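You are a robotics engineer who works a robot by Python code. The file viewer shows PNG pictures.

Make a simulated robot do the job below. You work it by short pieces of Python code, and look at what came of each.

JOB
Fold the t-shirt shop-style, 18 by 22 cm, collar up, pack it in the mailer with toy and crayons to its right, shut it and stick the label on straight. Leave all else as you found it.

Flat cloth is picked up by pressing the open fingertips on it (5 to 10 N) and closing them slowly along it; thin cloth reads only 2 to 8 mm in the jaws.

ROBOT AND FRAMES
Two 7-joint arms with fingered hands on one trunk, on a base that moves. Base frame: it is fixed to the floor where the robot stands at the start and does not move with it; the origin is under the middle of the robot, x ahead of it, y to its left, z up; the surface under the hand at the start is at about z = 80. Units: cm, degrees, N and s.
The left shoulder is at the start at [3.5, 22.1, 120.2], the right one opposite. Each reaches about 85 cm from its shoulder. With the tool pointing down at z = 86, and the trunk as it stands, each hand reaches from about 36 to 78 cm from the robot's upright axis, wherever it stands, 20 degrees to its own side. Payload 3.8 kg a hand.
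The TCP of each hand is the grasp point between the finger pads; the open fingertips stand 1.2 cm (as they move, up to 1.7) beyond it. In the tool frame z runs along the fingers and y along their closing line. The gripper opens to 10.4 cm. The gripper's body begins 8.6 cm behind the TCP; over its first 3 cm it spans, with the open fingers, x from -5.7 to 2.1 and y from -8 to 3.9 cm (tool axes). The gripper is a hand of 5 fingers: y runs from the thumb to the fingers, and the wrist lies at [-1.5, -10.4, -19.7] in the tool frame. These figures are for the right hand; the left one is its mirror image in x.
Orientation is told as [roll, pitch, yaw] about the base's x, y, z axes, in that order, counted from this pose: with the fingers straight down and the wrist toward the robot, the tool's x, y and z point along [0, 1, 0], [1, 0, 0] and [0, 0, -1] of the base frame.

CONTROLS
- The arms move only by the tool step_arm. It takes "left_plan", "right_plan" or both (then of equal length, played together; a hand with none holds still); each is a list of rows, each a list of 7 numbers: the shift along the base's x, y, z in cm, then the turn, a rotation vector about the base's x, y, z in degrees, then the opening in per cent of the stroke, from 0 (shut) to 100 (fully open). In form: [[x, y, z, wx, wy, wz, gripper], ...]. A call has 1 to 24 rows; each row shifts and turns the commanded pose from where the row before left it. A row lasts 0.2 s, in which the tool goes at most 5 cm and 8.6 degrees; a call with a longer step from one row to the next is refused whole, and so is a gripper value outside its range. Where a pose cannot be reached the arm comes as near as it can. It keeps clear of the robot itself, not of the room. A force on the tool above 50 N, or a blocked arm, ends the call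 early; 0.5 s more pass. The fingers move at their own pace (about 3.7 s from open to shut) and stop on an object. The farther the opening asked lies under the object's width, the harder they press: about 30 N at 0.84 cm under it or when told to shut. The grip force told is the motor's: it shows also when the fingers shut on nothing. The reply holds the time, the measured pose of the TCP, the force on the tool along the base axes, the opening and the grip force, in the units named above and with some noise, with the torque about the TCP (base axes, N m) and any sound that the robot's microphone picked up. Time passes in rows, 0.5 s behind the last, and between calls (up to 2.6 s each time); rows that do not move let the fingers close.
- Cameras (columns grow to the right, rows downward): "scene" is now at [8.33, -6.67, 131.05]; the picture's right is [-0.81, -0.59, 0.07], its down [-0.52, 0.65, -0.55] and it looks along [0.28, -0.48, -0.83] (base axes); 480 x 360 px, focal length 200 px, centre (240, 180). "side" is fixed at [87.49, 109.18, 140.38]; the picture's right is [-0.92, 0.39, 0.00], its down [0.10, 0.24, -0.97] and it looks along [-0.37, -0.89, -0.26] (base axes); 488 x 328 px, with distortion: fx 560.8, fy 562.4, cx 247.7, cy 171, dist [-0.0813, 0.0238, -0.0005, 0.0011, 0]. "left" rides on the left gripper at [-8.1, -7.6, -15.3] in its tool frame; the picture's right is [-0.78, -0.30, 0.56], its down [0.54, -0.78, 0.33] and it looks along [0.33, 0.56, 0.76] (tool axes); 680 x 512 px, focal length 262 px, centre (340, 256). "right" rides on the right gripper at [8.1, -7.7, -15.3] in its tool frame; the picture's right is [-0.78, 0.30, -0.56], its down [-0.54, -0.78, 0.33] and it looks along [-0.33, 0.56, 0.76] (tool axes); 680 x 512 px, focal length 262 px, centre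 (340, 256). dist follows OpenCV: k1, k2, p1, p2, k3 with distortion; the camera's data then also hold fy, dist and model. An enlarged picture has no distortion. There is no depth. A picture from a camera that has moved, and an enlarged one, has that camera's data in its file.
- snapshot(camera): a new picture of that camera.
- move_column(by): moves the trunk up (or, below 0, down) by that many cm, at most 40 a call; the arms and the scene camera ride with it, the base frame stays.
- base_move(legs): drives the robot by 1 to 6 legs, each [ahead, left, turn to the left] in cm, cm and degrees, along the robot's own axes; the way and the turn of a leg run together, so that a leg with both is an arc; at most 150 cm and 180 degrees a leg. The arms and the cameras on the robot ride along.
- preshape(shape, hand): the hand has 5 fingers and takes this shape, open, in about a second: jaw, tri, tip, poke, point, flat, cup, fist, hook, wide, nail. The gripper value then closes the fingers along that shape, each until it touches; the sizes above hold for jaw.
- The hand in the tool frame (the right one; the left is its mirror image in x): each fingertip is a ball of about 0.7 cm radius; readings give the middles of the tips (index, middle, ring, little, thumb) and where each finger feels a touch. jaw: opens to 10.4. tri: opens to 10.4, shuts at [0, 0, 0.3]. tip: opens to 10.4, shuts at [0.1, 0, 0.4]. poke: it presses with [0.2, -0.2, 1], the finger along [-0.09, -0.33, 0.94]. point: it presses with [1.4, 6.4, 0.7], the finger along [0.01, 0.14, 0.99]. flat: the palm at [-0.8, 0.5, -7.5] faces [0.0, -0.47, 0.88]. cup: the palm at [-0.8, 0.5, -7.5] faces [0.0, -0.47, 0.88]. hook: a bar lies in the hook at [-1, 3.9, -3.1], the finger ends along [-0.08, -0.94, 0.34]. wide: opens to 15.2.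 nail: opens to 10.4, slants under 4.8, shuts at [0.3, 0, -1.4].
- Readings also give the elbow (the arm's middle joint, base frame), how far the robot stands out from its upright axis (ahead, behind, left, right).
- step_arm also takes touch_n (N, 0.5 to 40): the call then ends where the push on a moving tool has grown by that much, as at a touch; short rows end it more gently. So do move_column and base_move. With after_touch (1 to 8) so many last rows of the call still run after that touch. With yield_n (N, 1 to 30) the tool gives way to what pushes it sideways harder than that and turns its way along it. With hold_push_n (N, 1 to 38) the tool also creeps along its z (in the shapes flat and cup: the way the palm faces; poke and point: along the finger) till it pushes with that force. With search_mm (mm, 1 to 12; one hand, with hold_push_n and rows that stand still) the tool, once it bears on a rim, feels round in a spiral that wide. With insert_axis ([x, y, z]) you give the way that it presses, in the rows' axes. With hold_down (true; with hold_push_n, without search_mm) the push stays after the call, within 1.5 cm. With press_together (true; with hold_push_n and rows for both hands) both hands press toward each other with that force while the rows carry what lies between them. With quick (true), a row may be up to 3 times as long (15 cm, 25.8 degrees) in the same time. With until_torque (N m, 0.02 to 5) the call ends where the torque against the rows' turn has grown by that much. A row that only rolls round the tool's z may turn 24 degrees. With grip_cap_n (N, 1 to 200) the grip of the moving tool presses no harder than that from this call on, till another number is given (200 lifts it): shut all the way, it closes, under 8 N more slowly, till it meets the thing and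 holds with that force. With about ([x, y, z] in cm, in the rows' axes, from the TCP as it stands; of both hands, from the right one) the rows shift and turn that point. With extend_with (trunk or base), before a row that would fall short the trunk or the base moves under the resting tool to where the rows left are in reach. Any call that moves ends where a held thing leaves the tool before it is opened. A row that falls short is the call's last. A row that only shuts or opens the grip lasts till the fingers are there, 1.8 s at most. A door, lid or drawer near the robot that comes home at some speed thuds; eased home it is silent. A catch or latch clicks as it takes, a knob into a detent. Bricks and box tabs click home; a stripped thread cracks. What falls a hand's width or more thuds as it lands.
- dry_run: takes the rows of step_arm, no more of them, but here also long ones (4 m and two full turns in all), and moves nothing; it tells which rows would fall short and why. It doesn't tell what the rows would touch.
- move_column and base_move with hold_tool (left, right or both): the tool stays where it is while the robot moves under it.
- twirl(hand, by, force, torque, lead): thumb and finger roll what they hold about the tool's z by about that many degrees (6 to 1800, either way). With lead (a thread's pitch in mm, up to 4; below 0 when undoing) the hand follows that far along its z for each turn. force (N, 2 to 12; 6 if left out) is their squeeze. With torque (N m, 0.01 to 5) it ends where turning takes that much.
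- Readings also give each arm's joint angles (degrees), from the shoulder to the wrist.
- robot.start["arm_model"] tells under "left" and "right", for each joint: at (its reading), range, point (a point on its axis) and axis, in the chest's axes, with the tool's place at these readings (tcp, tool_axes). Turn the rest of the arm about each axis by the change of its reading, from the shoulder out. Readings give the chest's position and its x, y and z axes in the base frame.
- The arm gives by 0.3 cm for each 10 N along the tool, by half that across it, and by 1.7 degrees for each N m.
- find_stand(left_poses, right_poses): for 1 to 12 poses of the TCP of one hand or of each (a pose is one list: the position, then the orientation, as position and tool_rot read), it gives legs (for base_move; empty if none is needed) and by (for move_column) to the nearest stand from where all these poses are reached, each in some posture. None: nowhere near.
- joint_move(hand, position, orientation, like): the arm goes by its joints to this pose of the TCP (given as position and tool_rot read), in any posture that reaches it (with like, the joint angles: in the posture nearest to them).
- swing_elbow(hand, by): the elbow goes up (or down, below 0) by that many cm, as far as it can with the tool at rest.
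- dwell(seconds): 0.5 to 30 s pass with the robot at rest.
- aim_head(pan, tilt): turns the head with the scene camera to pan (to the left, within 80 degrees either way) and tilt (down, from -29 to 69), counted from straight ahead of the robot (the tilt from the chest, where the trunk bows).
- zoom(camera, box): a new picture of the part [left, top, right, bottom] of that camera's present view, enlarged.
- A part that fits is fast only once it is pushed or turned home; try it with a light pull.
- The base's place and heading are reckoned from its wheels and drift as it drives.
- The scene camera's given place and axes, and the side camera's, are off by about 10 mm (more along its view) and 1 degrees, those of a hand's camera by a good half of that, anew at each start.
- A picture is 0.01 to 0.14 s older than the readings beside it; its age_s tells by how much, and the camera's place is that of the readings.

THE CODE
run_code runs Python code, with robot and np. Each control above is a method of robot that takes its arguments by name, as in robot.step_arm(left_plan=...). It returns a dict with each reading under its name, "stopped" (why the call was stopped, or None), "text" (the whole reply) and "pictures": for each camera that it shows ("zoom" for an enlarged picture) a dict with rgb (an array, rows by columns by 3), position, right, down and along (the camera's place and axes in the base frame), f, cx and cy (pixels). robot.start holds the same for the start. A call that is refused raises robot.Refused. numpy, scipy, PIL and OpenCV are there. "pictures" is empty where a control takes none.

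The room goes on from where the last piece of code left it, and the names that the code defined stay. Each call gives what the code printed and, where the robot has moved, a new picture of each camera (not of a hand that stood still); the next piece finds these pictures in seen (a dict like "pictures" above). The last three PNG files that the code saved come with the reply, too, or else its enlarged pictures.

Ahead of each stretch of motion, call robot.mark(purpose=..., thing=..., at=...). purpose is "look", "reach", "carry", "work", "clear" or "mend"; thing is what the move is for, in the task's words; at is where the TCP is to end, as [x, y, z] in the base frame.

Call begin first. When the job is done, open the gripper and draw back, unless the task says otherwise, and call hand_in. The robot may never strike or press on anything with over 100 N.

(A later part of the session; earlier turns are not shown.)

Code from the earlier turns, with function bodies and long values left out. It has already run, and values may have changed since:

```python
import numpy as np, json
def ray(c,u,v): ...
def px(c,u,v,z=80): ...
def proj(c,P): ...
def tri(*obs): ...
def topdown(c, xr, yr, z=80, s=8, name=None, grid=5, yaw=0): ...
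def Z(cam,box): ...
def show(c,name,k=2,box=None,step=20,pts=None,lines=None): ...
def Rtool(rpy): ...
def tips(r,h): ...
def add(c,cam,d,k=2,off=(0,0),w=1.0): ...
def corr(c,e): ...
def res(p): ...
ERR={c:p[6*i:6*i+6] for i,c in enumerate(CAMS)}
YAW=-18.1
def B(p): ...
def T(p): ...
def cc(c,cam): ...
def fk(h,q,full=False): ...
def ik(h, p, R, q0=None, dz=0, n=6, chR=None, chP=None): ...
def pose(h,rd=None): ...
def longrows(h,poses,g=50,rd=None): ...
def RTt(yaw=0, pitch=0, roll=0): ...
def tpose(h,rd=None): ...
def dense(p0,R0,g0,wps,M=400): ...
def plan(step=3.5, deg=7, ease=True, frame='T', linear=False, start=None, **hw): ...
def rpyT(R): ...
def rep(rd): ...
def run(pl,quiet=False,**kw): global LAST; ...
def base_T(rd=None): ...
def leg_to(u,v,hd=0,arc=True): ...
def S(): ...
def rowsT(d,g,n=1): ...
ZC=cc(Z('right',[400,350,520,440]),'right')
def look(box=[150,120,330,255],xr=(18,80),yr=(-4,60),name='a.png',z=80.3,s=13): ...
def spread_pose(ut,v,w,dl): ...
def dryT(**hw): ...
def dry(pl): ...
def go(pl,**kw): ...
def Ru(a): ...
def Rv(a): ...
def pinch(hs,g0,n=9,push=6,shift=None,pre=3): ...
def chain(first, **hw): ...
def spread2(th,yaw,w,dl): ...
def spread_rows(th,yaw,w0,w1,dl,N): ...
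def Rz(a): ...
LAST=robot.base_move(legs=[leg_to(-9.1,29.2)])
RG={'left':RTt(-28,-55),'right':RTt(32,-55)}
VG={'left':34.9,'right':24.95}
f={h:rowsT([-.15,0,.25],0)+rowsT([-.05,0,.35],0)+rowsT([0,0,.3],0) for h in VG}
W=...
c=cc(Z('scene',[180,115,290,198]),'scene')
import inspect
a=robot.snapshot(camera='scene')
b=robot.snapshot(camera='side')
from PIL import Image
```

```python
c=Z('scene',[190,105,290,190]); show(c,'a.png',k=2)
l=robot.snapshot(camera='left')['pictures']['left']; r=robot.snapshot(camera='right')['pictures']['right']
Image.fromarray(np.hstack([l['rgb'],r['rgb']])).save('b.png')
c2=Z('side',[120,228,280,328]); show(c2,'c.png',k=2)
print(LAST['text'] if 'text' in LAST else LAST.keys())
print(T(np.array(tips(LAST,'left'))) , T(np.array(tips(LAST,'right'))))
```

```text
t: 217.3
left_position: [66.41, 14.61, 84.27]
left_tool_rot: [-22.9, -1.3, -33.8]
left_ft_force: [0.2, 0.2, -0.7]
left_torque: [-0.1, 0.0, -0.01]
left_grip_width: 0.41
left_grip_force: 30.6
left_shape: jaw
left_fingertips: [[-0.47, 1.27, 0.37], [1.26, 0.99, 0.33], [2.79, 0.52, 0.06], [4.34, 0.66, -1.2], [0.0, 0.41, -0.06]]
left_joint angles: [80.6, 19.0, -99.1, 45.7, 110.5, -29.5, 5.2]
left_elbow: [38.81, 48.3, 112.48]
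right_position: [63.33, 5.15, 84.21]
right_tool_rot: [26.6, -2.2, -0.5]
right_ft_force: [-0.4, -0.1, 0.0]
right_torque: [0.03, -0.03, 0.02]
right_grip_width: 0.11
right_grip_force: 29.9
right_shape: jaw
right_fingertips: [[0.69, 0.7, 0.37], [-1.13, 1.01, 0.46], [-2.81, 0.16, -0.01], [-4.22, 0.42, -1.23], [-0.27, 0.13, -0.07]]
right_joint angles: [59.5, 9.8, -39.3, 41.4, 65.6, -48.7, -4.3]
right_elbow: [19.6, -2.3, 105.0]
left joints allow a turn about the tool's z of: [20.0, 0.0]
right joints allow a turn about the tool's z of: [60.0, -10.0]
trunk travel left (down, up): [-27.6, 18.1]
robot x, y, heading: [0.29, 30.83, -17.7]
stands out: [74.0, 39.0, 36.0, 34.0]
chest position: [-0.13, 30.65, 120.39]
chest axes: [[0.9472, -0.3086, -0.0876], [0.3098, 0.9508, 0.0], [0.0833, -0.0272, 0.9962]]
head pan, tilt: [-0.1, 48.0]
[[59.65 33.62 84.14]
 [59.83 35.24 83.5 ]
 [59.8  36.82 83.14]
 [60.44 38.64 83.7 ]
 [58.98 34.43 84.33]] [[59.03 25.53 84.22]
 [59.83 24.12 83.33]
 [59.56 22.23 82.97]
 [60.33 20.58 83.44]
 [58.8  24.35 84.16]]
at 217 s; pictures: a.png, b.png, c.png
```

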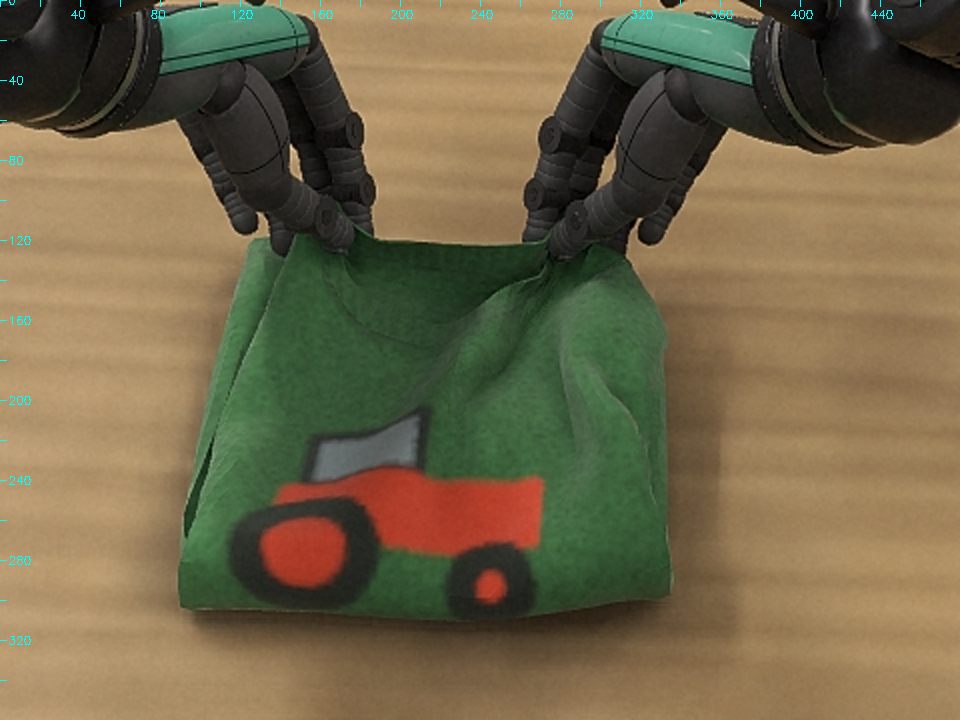

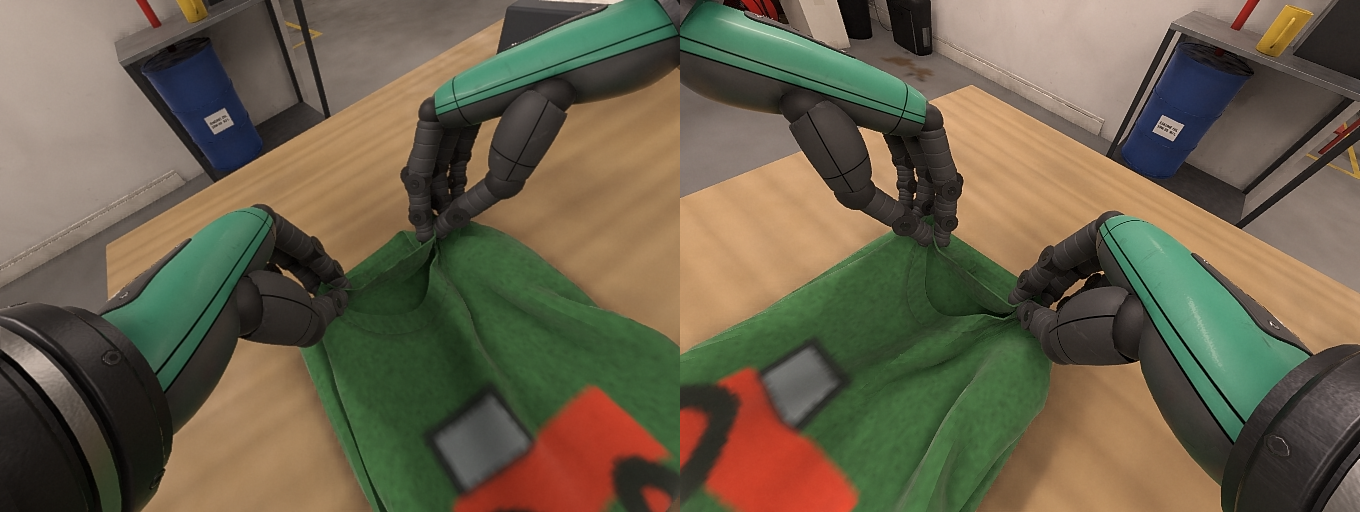

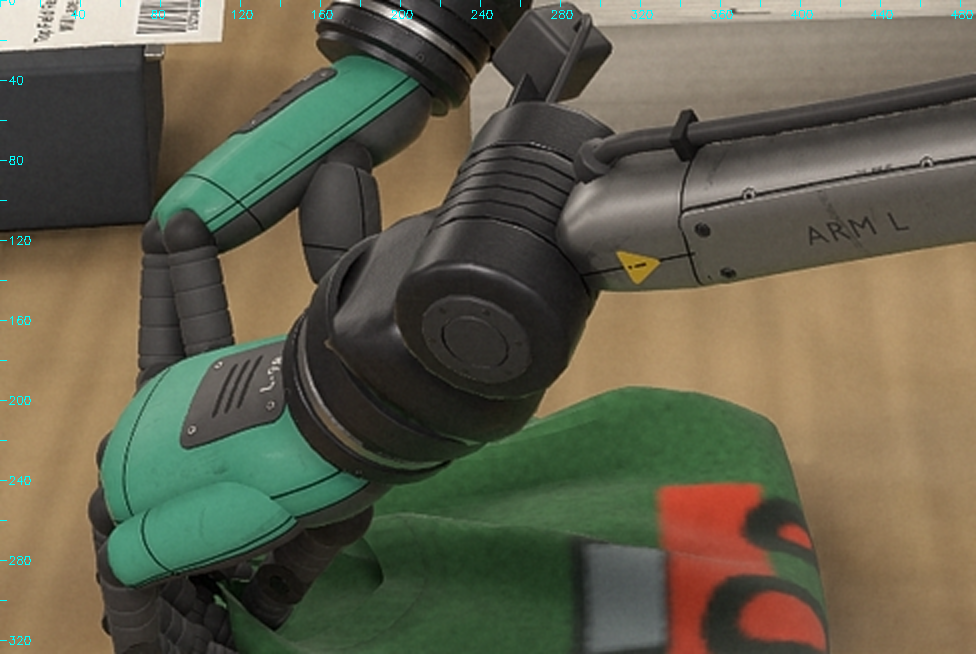

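```python
RL=Rv(57)@RG['left']; RR=Rv(57)@RG['right']
robot.mark(purpose='work',thing='t-shirt',at=B([59.2,29.5,83.1]).tolist())
pl=plan(left=[([59.2,34.6,83.1],RL,0)],right=[([59.2,24.4,83.1],RR,0)],step=0.6)
print(dry(pl))
if dry(pl):
    run(pl)
    robot.mark(purpose='clear',thing='t-shirt',at=B([59.0,29.5,87.5]).tolist())
    first={'left':rowsT([0,0,0],12,1)+rowsT([0,0,0],26,1),'right':rowsT([0,0,0],12,1)+rowsT([0,0,0],26,1)}
    print(first)
```

```text
4 rows: every row is in reach
True
4 rows: every row is in reach
  left T [59.19 34.54 83.01] rpy [-23.2  -1.2 -15.5] F [-0.03  0.1  -0.6 ] w 0.41 gf 29.7
  right T [59.15 24.41 83.06] rpy [26.5 -2.2 17.5] F [-0.22  0.03  0.1 ] w 0.11 gf 30.1
  t 218.8 stopped None ["left joints allow a turn about the tool's z of: [0.0, 0.0]", "right joints allow a turn about the tool's z of: [60.0, 0.0]"]
{'left': [[0.0, 0.0, 0.0, 0.0, 0.0, 0.0, 12.0], [0.0, 0.0, 0.0, 0.0, 0.0, 0.0, 26.0]], 'right': [[0.0, 0.0, 0.0, 0.0, 0.0, 0.0, 12.0], [0.0, 0.0, 0.0, 0.0, 0.0, 0.0, 26.0]]}
at 219 s; pictures: scene, right, left, side
```

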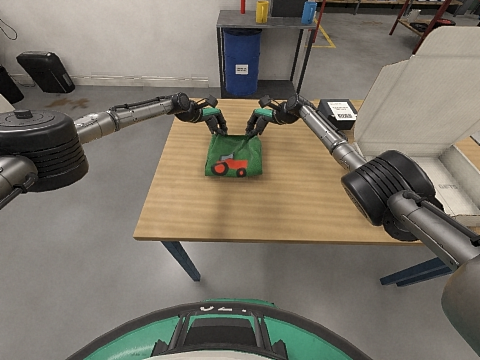

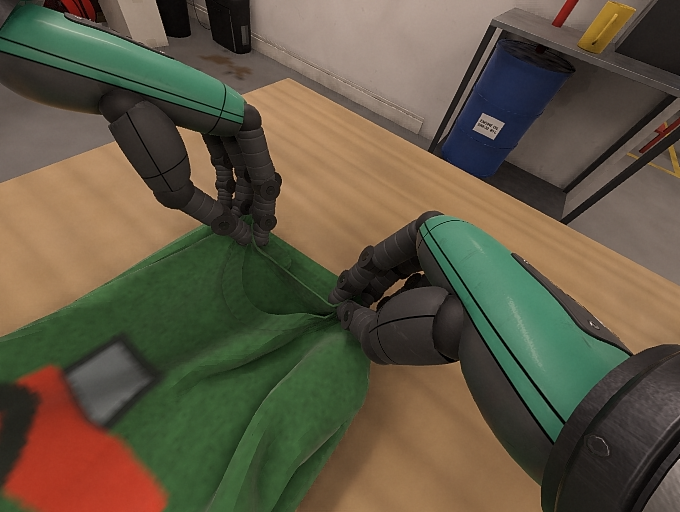

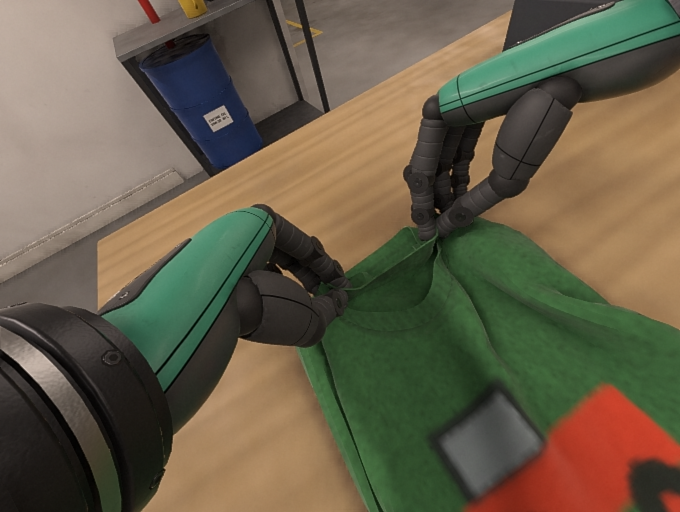

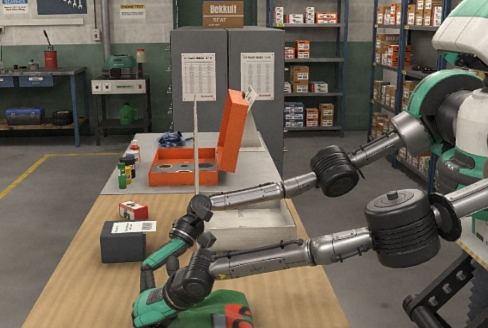

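```python
robot.mark(purpose='clear',thing='t-shirt',at=B([59.0,29.5,88]).tolist())
rows=rowsT([0,0,0],28,1)+rowsT([0,0,0.6],28,1)+rowsT([0,0,1.2],28,1)+rowsT([-0.2,0,1.6],28,1)+rowsT([-0.3,0,1.4],28,1)
pl={'left_plan':rows,'right_plan':rows}
print(plan(left=[([59.2,34.6,84.1],RL,0)]).keys())
go(pl)
c=Z('scene',[190,105,290,190]); show(c,'a.png',k=2)
c2=Z('side',[120,228,280,328]); show(c2,'c.png',k=2)
```

```text
dict_keys(['left_plan'])
5 rows: every row is in reach
  left T [58.67 34.64 87.77] rpy [-23.1  -1.2 -15.5] F [ 0.   0.  -0.7] w 2.86 gf 0.1
  right T [58.66 24.42 87.84] rpy [26.5 -2.2 17.4] F [ 0.28 -0.54 -0.8 ] w 2.97 gf 0.1
  t 222.8 stopped None ["left joints allow a turn about the tool's z of: [30.0, -70.0]", "right joints allow a turn about the tool's z of: [70.0, -20.0]"]
at 223 s; pictures: scene, right, left, side, a.png, c.png
```

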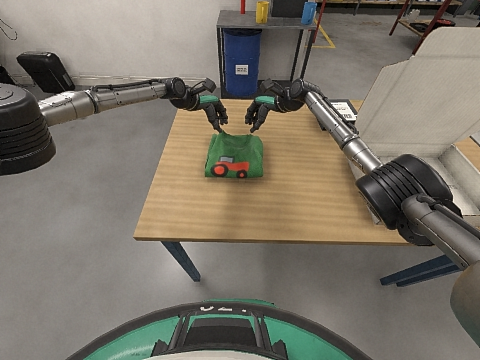

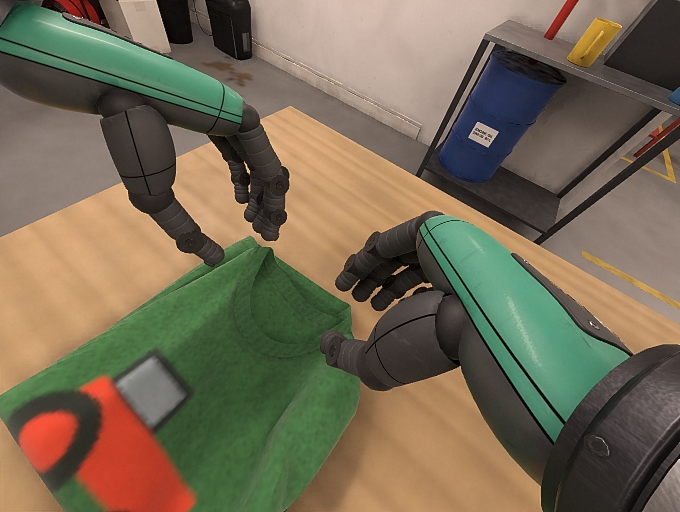

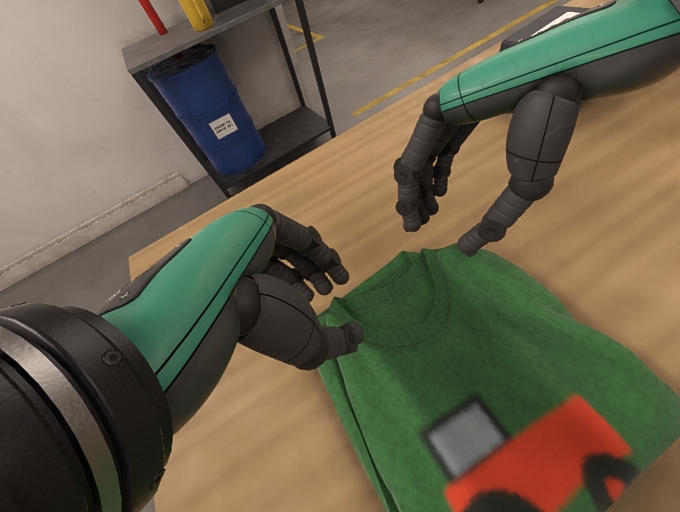

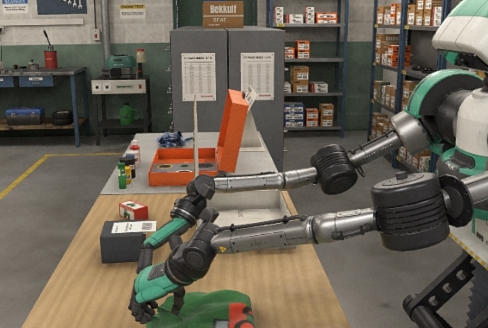

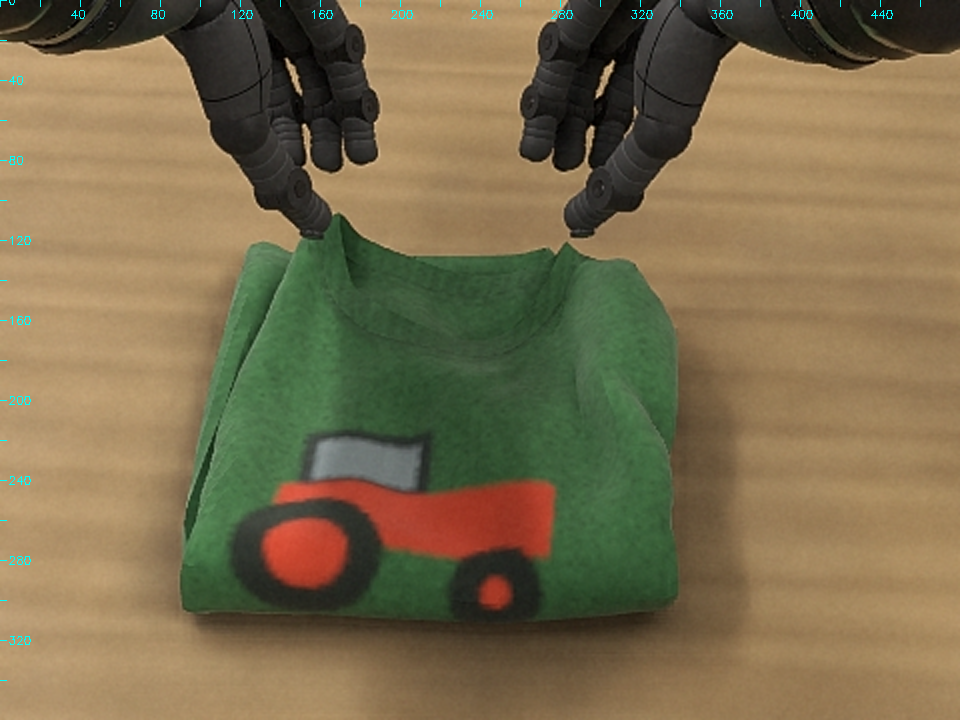

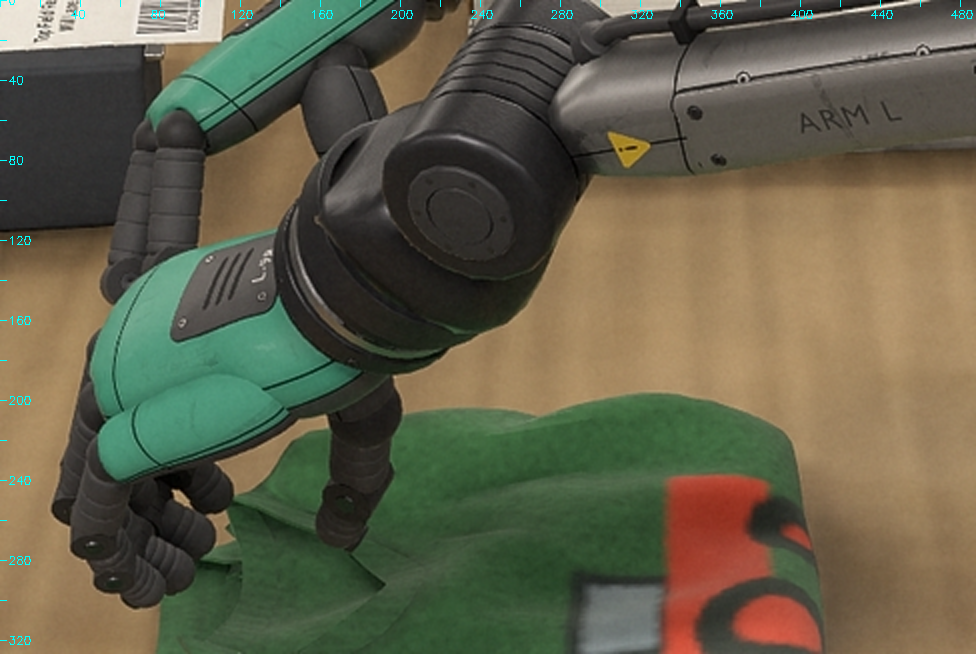

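```python
s=S()
show(s['left'],'a.png',k=2,step=40); show(s['right'],'b.png',k=2,step=40)
topdown(c,(32,70),(14,46),z=81.5,s=22,name='c.png',grid=2,yaw=YAW)
```

```text
at 223 s; pictures: a.png, b.png, c.png
```

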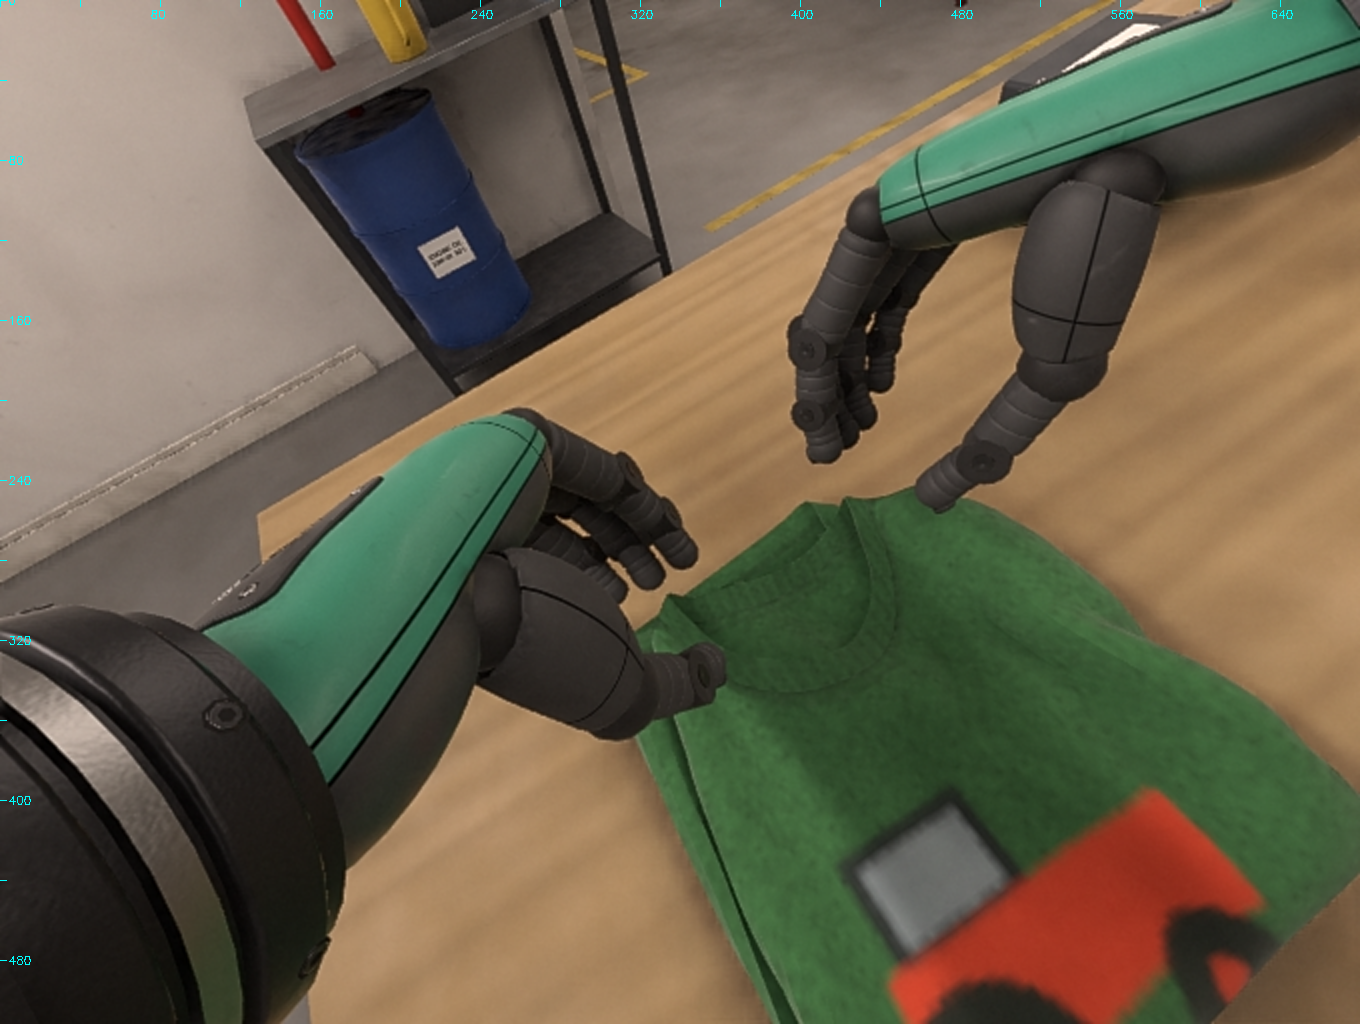

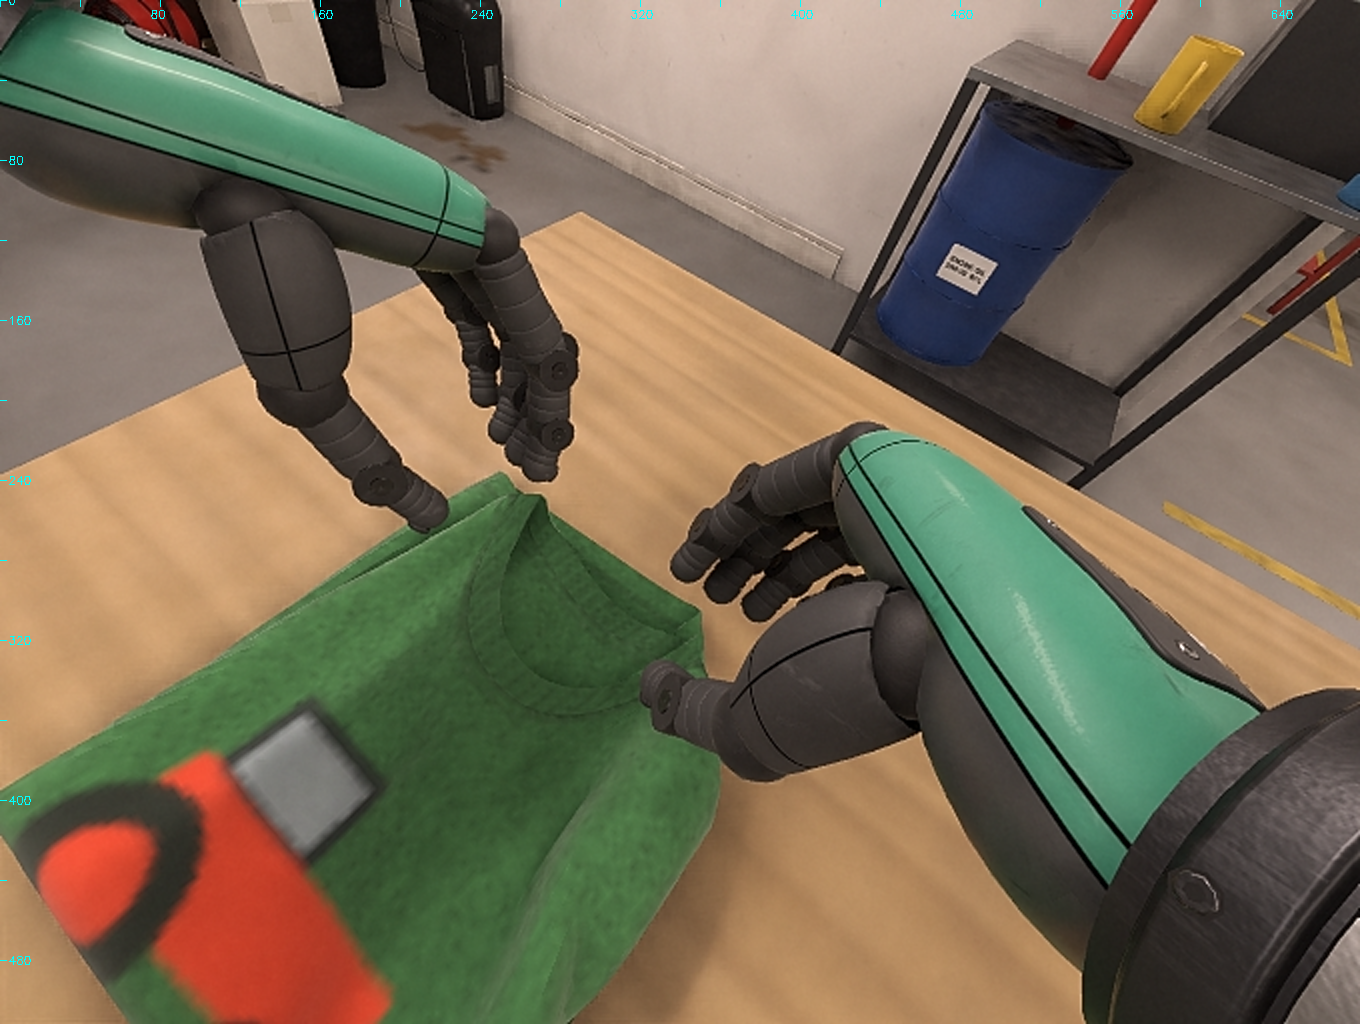

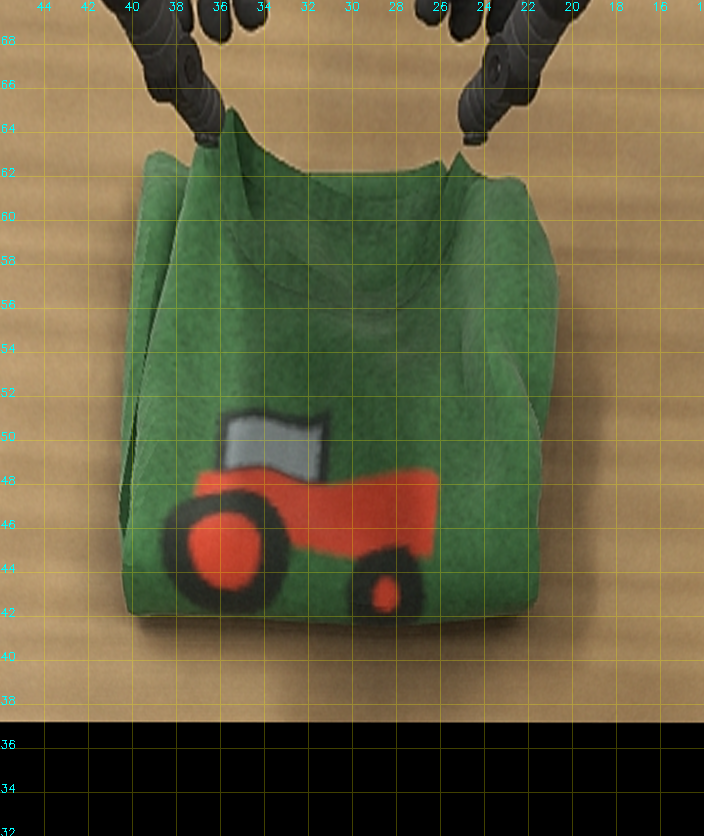

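```python
L_,R_=s['left'],s['right']
def t3(*o):
    r=tri(*o)
    p=r[0] if isinstance(r,tuple) else r
    return np.round(T(np.array(p)),2), (np.round(r[1],2) if isinstance(r,tuple) else None)
print('tipL',t3((L_,336,299),(R_,269,248),(c,169,107)))
print('tipR',t3((L_,424,249),(c,283,121)))
print('cab ur',t3((L_,475,395),(R_,192,393),(c,215,217)))
print('cab ul',t3((L_,420,433),(R_,155,349),(c,154,219)))
print('hood ur',t3((L_,577,396),(R_,196,495),(c,276,241)))
print('hood lr',t3((L_,633,453),(c,275,278)))
print('body ul',t3((L_,445,486),(R_,107,376),(c,138,243)))
print('hem left corner',t3((R_,251,237),(c,127,121)))
print('hood ur side',t3((c2,334,239),(c,276,241)))
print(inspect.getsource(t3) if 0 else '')
for n,(u,v) in dict(fl=(92,303),fr=(337,301)).items():
    for z in (80.5,81.5,82.5): print(n,z,np.round(T(px(c,u,v,z)),2))
for (u,v) in [(398,220),(405,280),(412,325),(320,197)]:
    for vv in (21.5,26,31):
        o=np.array(c2['position']); p=px(c2,u,v,80); o=T(o);p=T(p); t=(vv-o[1])/(p[1]-o[1]); print((u,v),vv,np.round(o+t*(p-o),2))
```

```text
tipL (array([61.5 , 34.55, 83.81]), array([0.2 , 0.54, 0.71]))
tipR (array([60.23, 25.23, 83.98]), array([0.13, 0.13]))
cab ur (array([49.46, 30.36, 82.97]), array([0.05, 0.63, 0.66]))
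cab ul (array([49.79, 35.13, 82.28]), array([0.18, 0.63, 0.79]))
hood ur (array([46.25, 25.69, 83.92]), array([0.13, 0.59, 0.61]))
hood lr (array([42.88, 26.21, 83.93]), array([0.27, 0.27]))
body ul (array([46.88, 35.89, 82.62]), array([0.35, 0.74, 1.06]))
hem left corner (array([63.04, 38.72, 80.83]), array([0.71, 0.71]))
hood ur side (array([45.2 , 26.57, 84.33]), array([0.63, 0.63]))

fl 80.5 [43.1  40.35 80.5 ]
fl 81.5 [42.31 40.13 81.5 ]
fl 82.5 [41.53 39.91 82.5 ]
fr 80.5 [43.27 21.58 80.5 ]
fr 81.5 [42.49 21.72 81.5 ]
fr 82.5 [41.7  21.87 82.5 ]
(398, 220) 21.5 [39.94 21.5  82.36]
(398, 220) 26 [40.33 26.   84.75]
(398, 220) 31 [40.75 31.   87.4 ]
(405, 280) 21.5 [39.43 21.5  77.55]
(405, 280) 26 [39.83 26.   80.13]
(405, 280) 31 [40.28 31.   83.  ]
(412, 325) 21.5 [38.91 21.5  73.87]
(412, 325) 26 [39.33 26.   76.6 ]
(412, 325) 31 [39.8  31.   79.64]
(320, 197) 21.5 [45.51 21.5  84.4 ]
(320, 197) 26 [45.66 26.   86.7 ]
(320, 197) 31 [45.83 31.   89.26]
at 223 s; pictures: none, as the robot has not moved
```

```python
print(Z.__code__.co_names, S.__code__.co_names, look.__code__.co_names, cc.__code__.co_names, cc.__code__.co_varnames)
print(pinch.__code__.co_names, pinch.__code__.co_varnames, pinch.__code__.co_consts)
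print(c.keys(), c['position'])
print(ERR)
```

```text
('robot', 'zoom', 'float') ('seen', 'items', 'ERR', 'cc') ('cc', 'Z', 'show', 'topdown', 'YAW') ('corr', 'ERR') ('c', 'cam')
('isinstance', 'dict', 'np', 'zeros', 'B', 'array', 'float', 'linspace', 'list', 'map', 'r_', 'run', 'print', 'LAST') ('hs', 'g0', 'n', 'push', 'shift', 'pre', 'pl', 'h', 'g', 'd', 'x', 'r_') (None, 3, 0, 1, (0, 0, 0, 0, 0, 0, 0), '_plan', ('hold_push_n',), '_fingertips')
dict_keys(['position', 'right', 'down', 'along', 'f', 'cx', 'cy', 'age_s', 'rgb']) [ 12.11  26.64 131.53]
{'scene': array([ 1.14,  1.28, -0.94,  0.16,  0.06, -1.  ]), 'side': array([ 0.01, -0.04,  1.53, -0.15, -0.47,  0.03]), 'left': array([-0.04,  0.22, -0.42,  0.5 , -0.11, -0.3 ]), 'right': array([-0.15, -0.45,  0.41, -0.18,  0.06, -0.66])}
at 223 s; pictures: none, as the robot has not moved
```

```python
def ZZ(cam,box): return cc(Z(cam,box),cam)
def SN(cam): return cc(robot.snapshot(camera=cam)['pictures'][cam],cam)
c=cc(c,'scene'); c2=cc(c2,'side')
print('tipL',t3((L_,336,299),(R_,269,248),(c,169,107)))
print('tipR',t3((L_,424,249),(c,283,121)))
print('cab ur',t3((L_,475,395),(R_,192,393),(c,215,217)))
print('cab ul',t3((L_,420,433),(R_,155,349),(c,154,219)))
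print('hood ur',t3((L_,577,396),(R_,196,495),(c,276,241)))
print('hood lr',t3((L_,633,453),(c,275,278)))
print('body ul',t3((L_,445,486),(R_,107,376),(c,138,243)))
print('hem left corner',t3((R_,251,237),(c,127,121)))
print('hood ur side',t3((c2,334,239),(c,276,241)))
for n,(u,v) in dict(fl=(92,303),fm=(240,309),fr=(337,301)).items():
    for z in (80.5,81.5,82.5): print(n,z,np.round(T(px(c,u,v,z)),2))
for (u,v) in [(398,220),(405,280),(412,325),(320,197)]:
    for vv in (21.5,26,31):
        o=np.array(c2['position']); p=px(c2,u,v,80); o=T(o);p=T(p); t=(vv-o[1])/(p[1]-o[1]); print((u,v),vv,np.round(o+t*(p-o),2))
topdown(c,(36,68),(14,46),z=82,s=24,name='c.png',grid=2,yaw=YAW)
```

```text
tipL (array([61.72, 34.39, 82.99]), array([0.03, 0.02, 0.01]))
tipR (array([61.17, 24.22, 82.13]), array([0.04, 0.04]))
cab ur (array([49.34, 30.03, 81.95]), array([0.08, 0.06, 0.07]))
cab ul (array([49.66, 34.95, 81.29]), array([0.06, 0.05, 0.02]))
hood ur (array([46.  , 25.17, 82.9 ]), array([0.07, 0.08, 0.05]))
hood lr (array([42.48, 25.28, 82.6 ]), array([0.05, 0.05]))
body ul (array([46.65, 35.72, 81.63]), array([0.19, 0.11, 0.27]))
hem left corner (array([62.88, 38.43, 80.26]), array([0.1, 0.1]))
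hood ur side (array([45.65, 25.16, 83.21]), array([0.05, 0.05]))
fl 80.5 [41.47 39.16 80.5 ]
fl 81.5 [40.69 38.94 81.5 ]
fl 82.5 [39.91 38.72 82.5 ]
fm 80.5 [41.13 27.83 80.5 ]
fm 81.5 [40.35 27.83 81.5 ]
fm 82.5 [39.58 27.83 82.5 ]
fr 80.5 [42.06 20.37 80.5 ]
fr 81.5 [41.27 20.52 81.5 ]
fr 82.5 [40.48 20.67 82.5 ]
(398, 220) 21.5 [40.95 21.5  82.46]
(398, 220) 26 [41.29 26.   84.86]
(398, 220) 31 [41.67 31.   87.53]
(405, 280) 21.5 [40.45 21.5  77.71]
(405, 280) 26 [40.81 26.   80.3 ]
(405, 280) 31 [41.21 31.   83.19]
(412, 325) 21.5 [39.95 21.5  74.07]
(412, 325) 26 [40.33 26.   76.82]
(412, 325) 31 [40.75 31.   79.87]
(320, 197) 21.5 [46.43 21.5  84.47]
(320, 197) 26 [46.54 26.   86.78]
(320, 197) 31 [46.67 31.   89.36]
at 223 s; pictures: c.png
```

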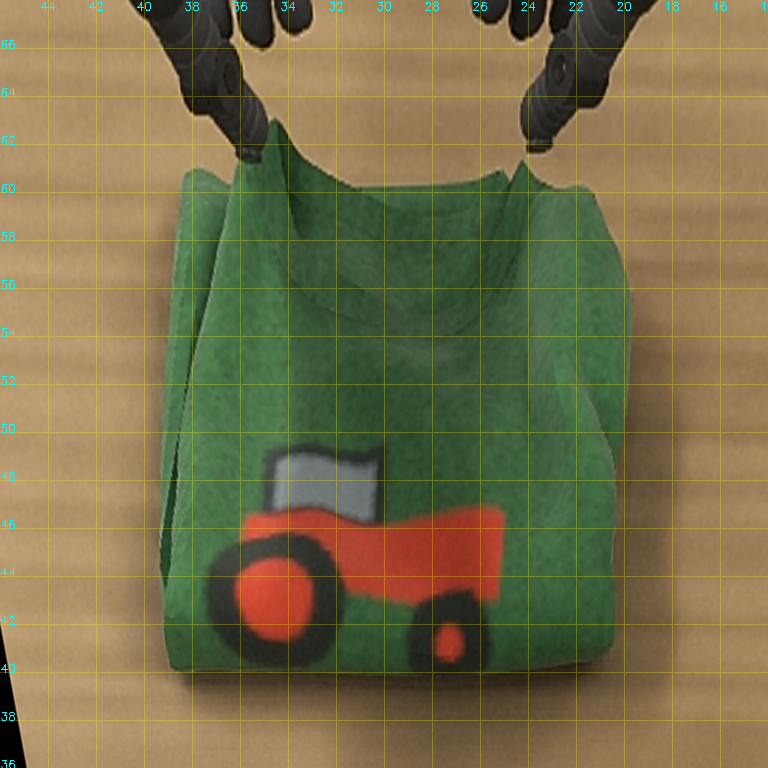

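```python
def totool(h,p):
    P,R=pose(h); return np.round(R.T@(np.array(p)-P),2)
def t3b(*o):
    r=tri(*o); return r[0],np.round(r[1],2)
for n,o in dict(tip=((L_,469,243),(c,292,108)),ip=((L_,492,230),(c,300,94)),mcp=((L_,531,183),(c,331,68))).items():
    p,e=t3b(*o); print('R thumb',n,totool('right',p),e)
for n,o in dict(tip=((R_,213,255),(c,157,109)),ip=((R_,188,243),(c,148,94)),mcp=((R_,149,196),(c,120,64))).items():
    p,e=t3b(*o); print('L thumb',n,totool('left',p),e)
for n,o in dict(tip=((L_,411,223),(c,268,73)),dip=((L_,404,207),(c,264,52)),pip=((L_,404,175),(c,273,22))).items():
    p,e=t3b(*o); print('R index',n,totool('right',p),e)
print(LAST['left_fingertips'],LAST['right_fingertips'])
st=cc(robot.start['pictures']['scene'],'scene'); show(st,'a.png',k=2,step=40)
try: show(ZC,'b.png',k=2,step=40)
except Exception as e: print(e)
```

```text
R thumb tip [-0.49 -1.75  0.67] [0.11 0.11]
R thumb ip [ 0.4  -2.79 -1.41] [0.09 0.09]
R thumb mcp [-0.27 -3.42 -4.75] [0.19 0.19]
L thumb tip [-0.06 -2.15  0.84] [0.01 0.01]
L thumb ip [-0.83 -3.23 -1.3 ] [0.05 0.05]
L thumb mcp [-0.29 -3.8  -4.69] [0.01 0.01]
R index tip [-0.05  3.03  0.97] [0.11 0.11]
R index dip [ 0.96  3.62 -0.55] [0.16 0.16]
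R index pip [ 1.31  4.17 -3.07] [0.18 0.18]
[[-0.57, 2.26, 0.36], [1.05, 2.14, 0.4], [2.75, 2.19, -0.01], [4.23, 2.44, -1.13], [0.04, -2.19, 0.35]] [[0.54, 2.22, 0.43], [-1.06, 2.2, 0.36], [-2.88, 2.17, -0.02], [-4.18, 2.38, -1.22], [0.0, -2.33, 0.38]]
at 223 s; pictures: a.png, b.png
```

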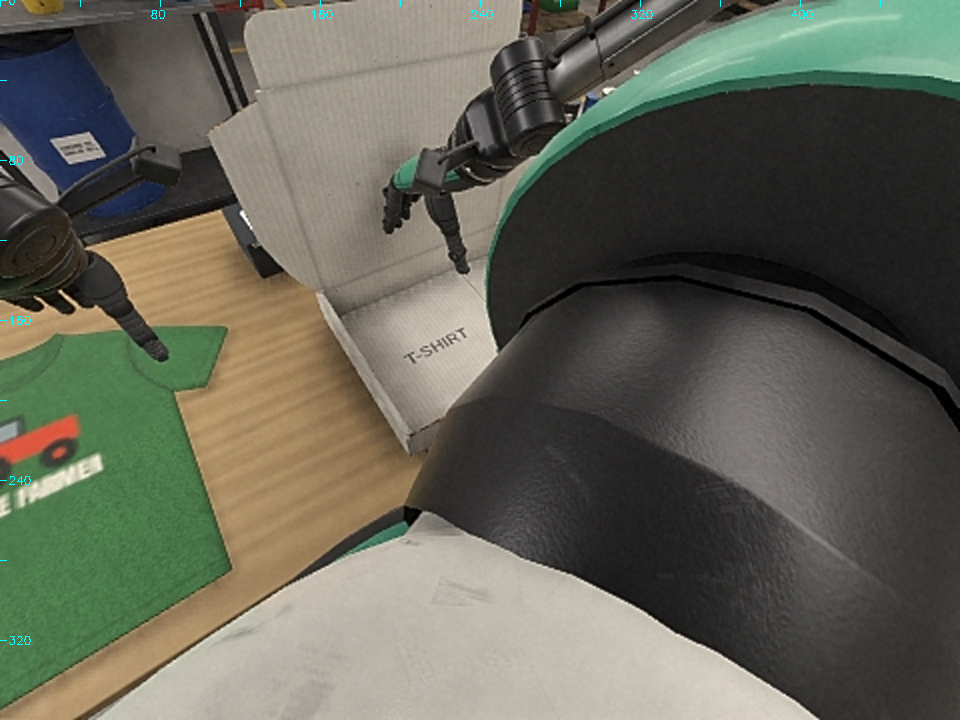

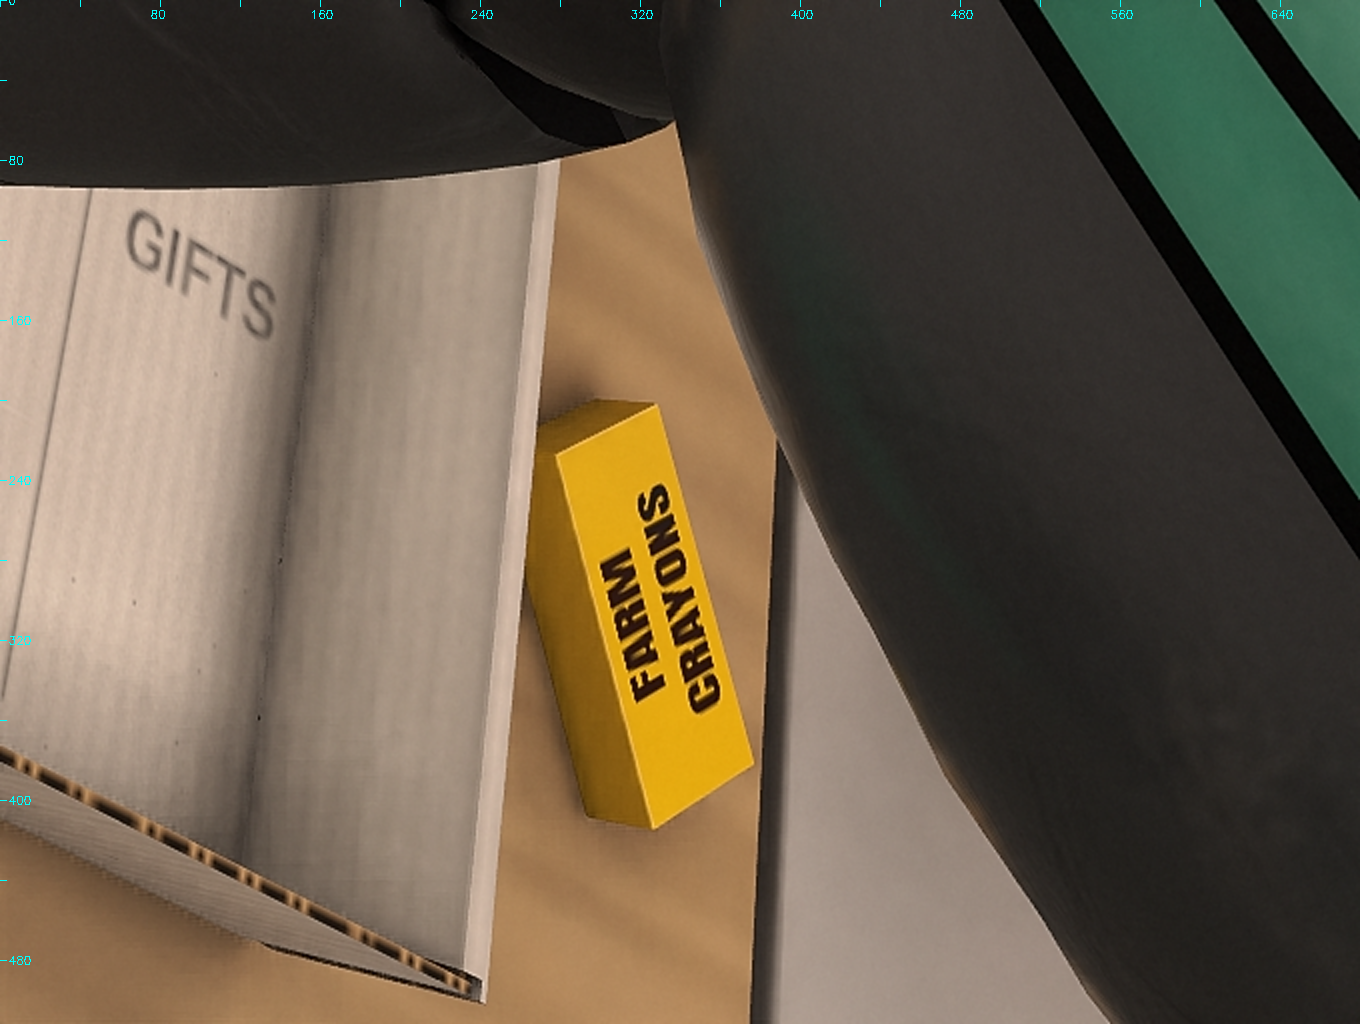

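```python
def tip_off(h,g,which='index'):
    # tool-frame place of the index tip for opening g (%)
    half=(10.4*g/100+1.44)/2
    sx=1 if h=='right' else -1
    return np.array([0.55*sx,half,0.38]) if which=='index' else np.array([0,-half,0.33])
def RT_T(R):  # base rotation -> table axes
    return np.array([T(R[:,i]) for i in range(3)]).T
def tcp_for(h,pidx,R,g):
    return np.array(pidx,float)-RT_T(R)@tip_off(h,g)
print(np.round(RT_T(RTt(30,0)),2), np.round(RT_T(RG['right']),2))
YH={'left':-30,'right':30}; VI={'left':34.6,'right':24.8}
W={}
for h in YH:
    R0=RTt(YH[h],0); R1=RTt(YH[h],-55)
    W[h]=[(tcp_for(h,[43.7,VI[h],86.5],R0,55),R0),(tcp_for(h,[43.7,VI[h],81.4],R0,55),R0),(tcp_for(h,[30,VI[h],81.4],R0,55),R0),(tcp_for(h,[25,VI[h],81.4],R0,55),R0),(tcp_for(h,[20.9,VI[h],81.4],R0,55),R0)]
    for p in (-20,-40,-55):
        R=RTt(YH[h],p); W[h].append((tcp_for(h,[20.9,VI[h],81.6],R,55),R))
    W[h].append((tcp_for(h,[20.9,VI[h],81.6],R1,8),R1))
    print(h,[np.round(w[0],1).tolist() for w in W[h]])
dryT(left=W['left'],right=W['right'])
```

```text
[[-0.74  0.67  0.  ]
 [ 0.67  0.74  0.  ]
 [ 0.    0.   -1.  ]] [[-0.77  0.37  0.53]
 [ 0.64  0.44  0.63]
 [ 0.    0.82 -0.57]]
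left [[40.3, 35.9, 86.9], [40.3, 35.9, 81.8], [26.6, 35.9, 81.8], [21.6, 35.9, 81.8], [17.5, 35.9, 81.8], [17.6, 35.9, 80.7], [18.1, 35.8, 79.6], [18.7, 35.6, 78.9], [20.1, 35.3, 80.9]]
right [[41.7, 21.8, 86.9], [41.7, 21.8, 81.8], [28.0, 21.8, 81.8], [23.0, 21.8, 81.8], [18.9, 21.8, 81.8], [19.0, 21.8, 80.7], [19.3, 22.2, 79.6], [19.7, 22.7, 78.9], [20.7, 23.7, 80.9]]
at 223 s; pictures: scene, side
```

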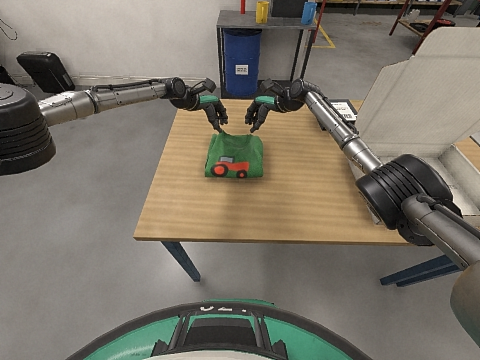

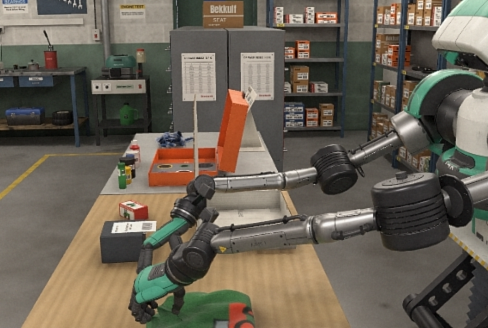

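```python
def tcp_for(h,pidx,R,g):
    return np.array(pidx,float)-R@tip_off(h,g)
print(np.round(RTt(30,0),2))
W={}
for h in YH:
    R0=RTt(YH[h],0); R1=RTt(YH[h],-55)
    W[h]=[(tcp_for(h,[43.7,VI[h],86.5],R0,55),R0),(tcp_for(h,[43.7,VI[h],81.4],R0,55),R0),(tcp_for(h,[30,VI[h],81.4],R0,55),R0),(tcp_for(h,[25,VI[h],81.4],R0,55),R0),(tcp_for(h,[20.9,VI[h],81.4],R0,55),R0)]
    for p in (-20,-40,-55):
        R=RTt(YH[h],p); W[h].append((tcp_for(h,[20.9,VI[h],81.6],R,55),R))
    W[h].append((tcp_for(h,[20.9,VI[h],81.6],R1,8),R1))
    print(h,[np.round(w[0],1).tolist() for w in W[h]])
r=dryT(left=W['left'],right=W['right']); print(r if not isinstance(r,dict) else r['text'])
```

```text
[[-0.5   0.87  0.  ]
 [ 0.87  0.5   0.  ]
 [ 0.    0.   -1.  ]]
left [[40.9, 36.9, 86.9], [40.9, 36.9, 81.8], [27.2, 36.9, 81.8], [22.2, 36.9, 81.8], [18.1, 36.9, 81.8], [18.1, 36.8, 80.7], [18.6, 36.6, 79.6], [19.1, 36.3, 78.9], [20.3, 35.6, 80.9]]
right [[40.9, 22.5, 86.9], [40.9, 22.5, 81.8], [27.2, 22.5, 81.8], [22.2, 22.5, 81.8], [18.1, 22.5, 81.8], [18.1, 22.6, 80.7], [18.6, 22.8, 79.6], [19.1, 23.1, 78.9], [20.3, 23.8, 80.9]]
every row is in reach
at 223 s; pictures: scene, side
```

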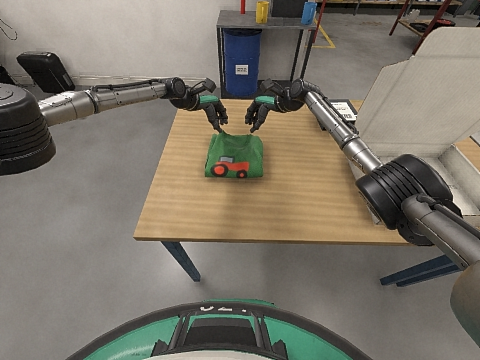

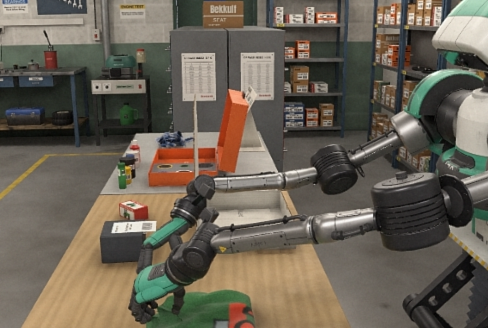

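```python
robot.mark(purpose='reach',thing='t-shirt',at=B([40.9,29.7,82.8]).tolist())
wp={}
for h in YH:
    R0=RTt(YH[h],0); p=W[h][0][0]
    wp[h]=[(p+[3,0,0.6],R0,55),(p+[0,0,-2.0],R0,55),(p+[0,0,-4.0],R0,55)]
pl=plan(left=wp['left'],right=wp['right'],step=2.6)
print(len(pl['left_plan']))
go(pl)
c=ZZ('scene',[180,115,290,205]); show(c,'a.png',k=2)
```

```text
10
10 rows: every row is in reach
  left T [40.84 36.8  82.96] rpy [ -0.2   0.2 -29.7] F [-0.25  0.13 -0.4 ] w 5.54 gf 0.1
  right T [40.93 22.47 82.91] rpy [-0.2  0.1 30.1] F [ 0.19  0.06 -0.4 ] w 5.58 gf 0.1
  t 225.2 stopped None ["left joints allow a turn about the tool's z of: [20.0, -150.0]", "right joints allow a turn about the tool's z of: [90.0, -170.0]"]
at 225 s; pictures: scene, right, left, side, a.png
```

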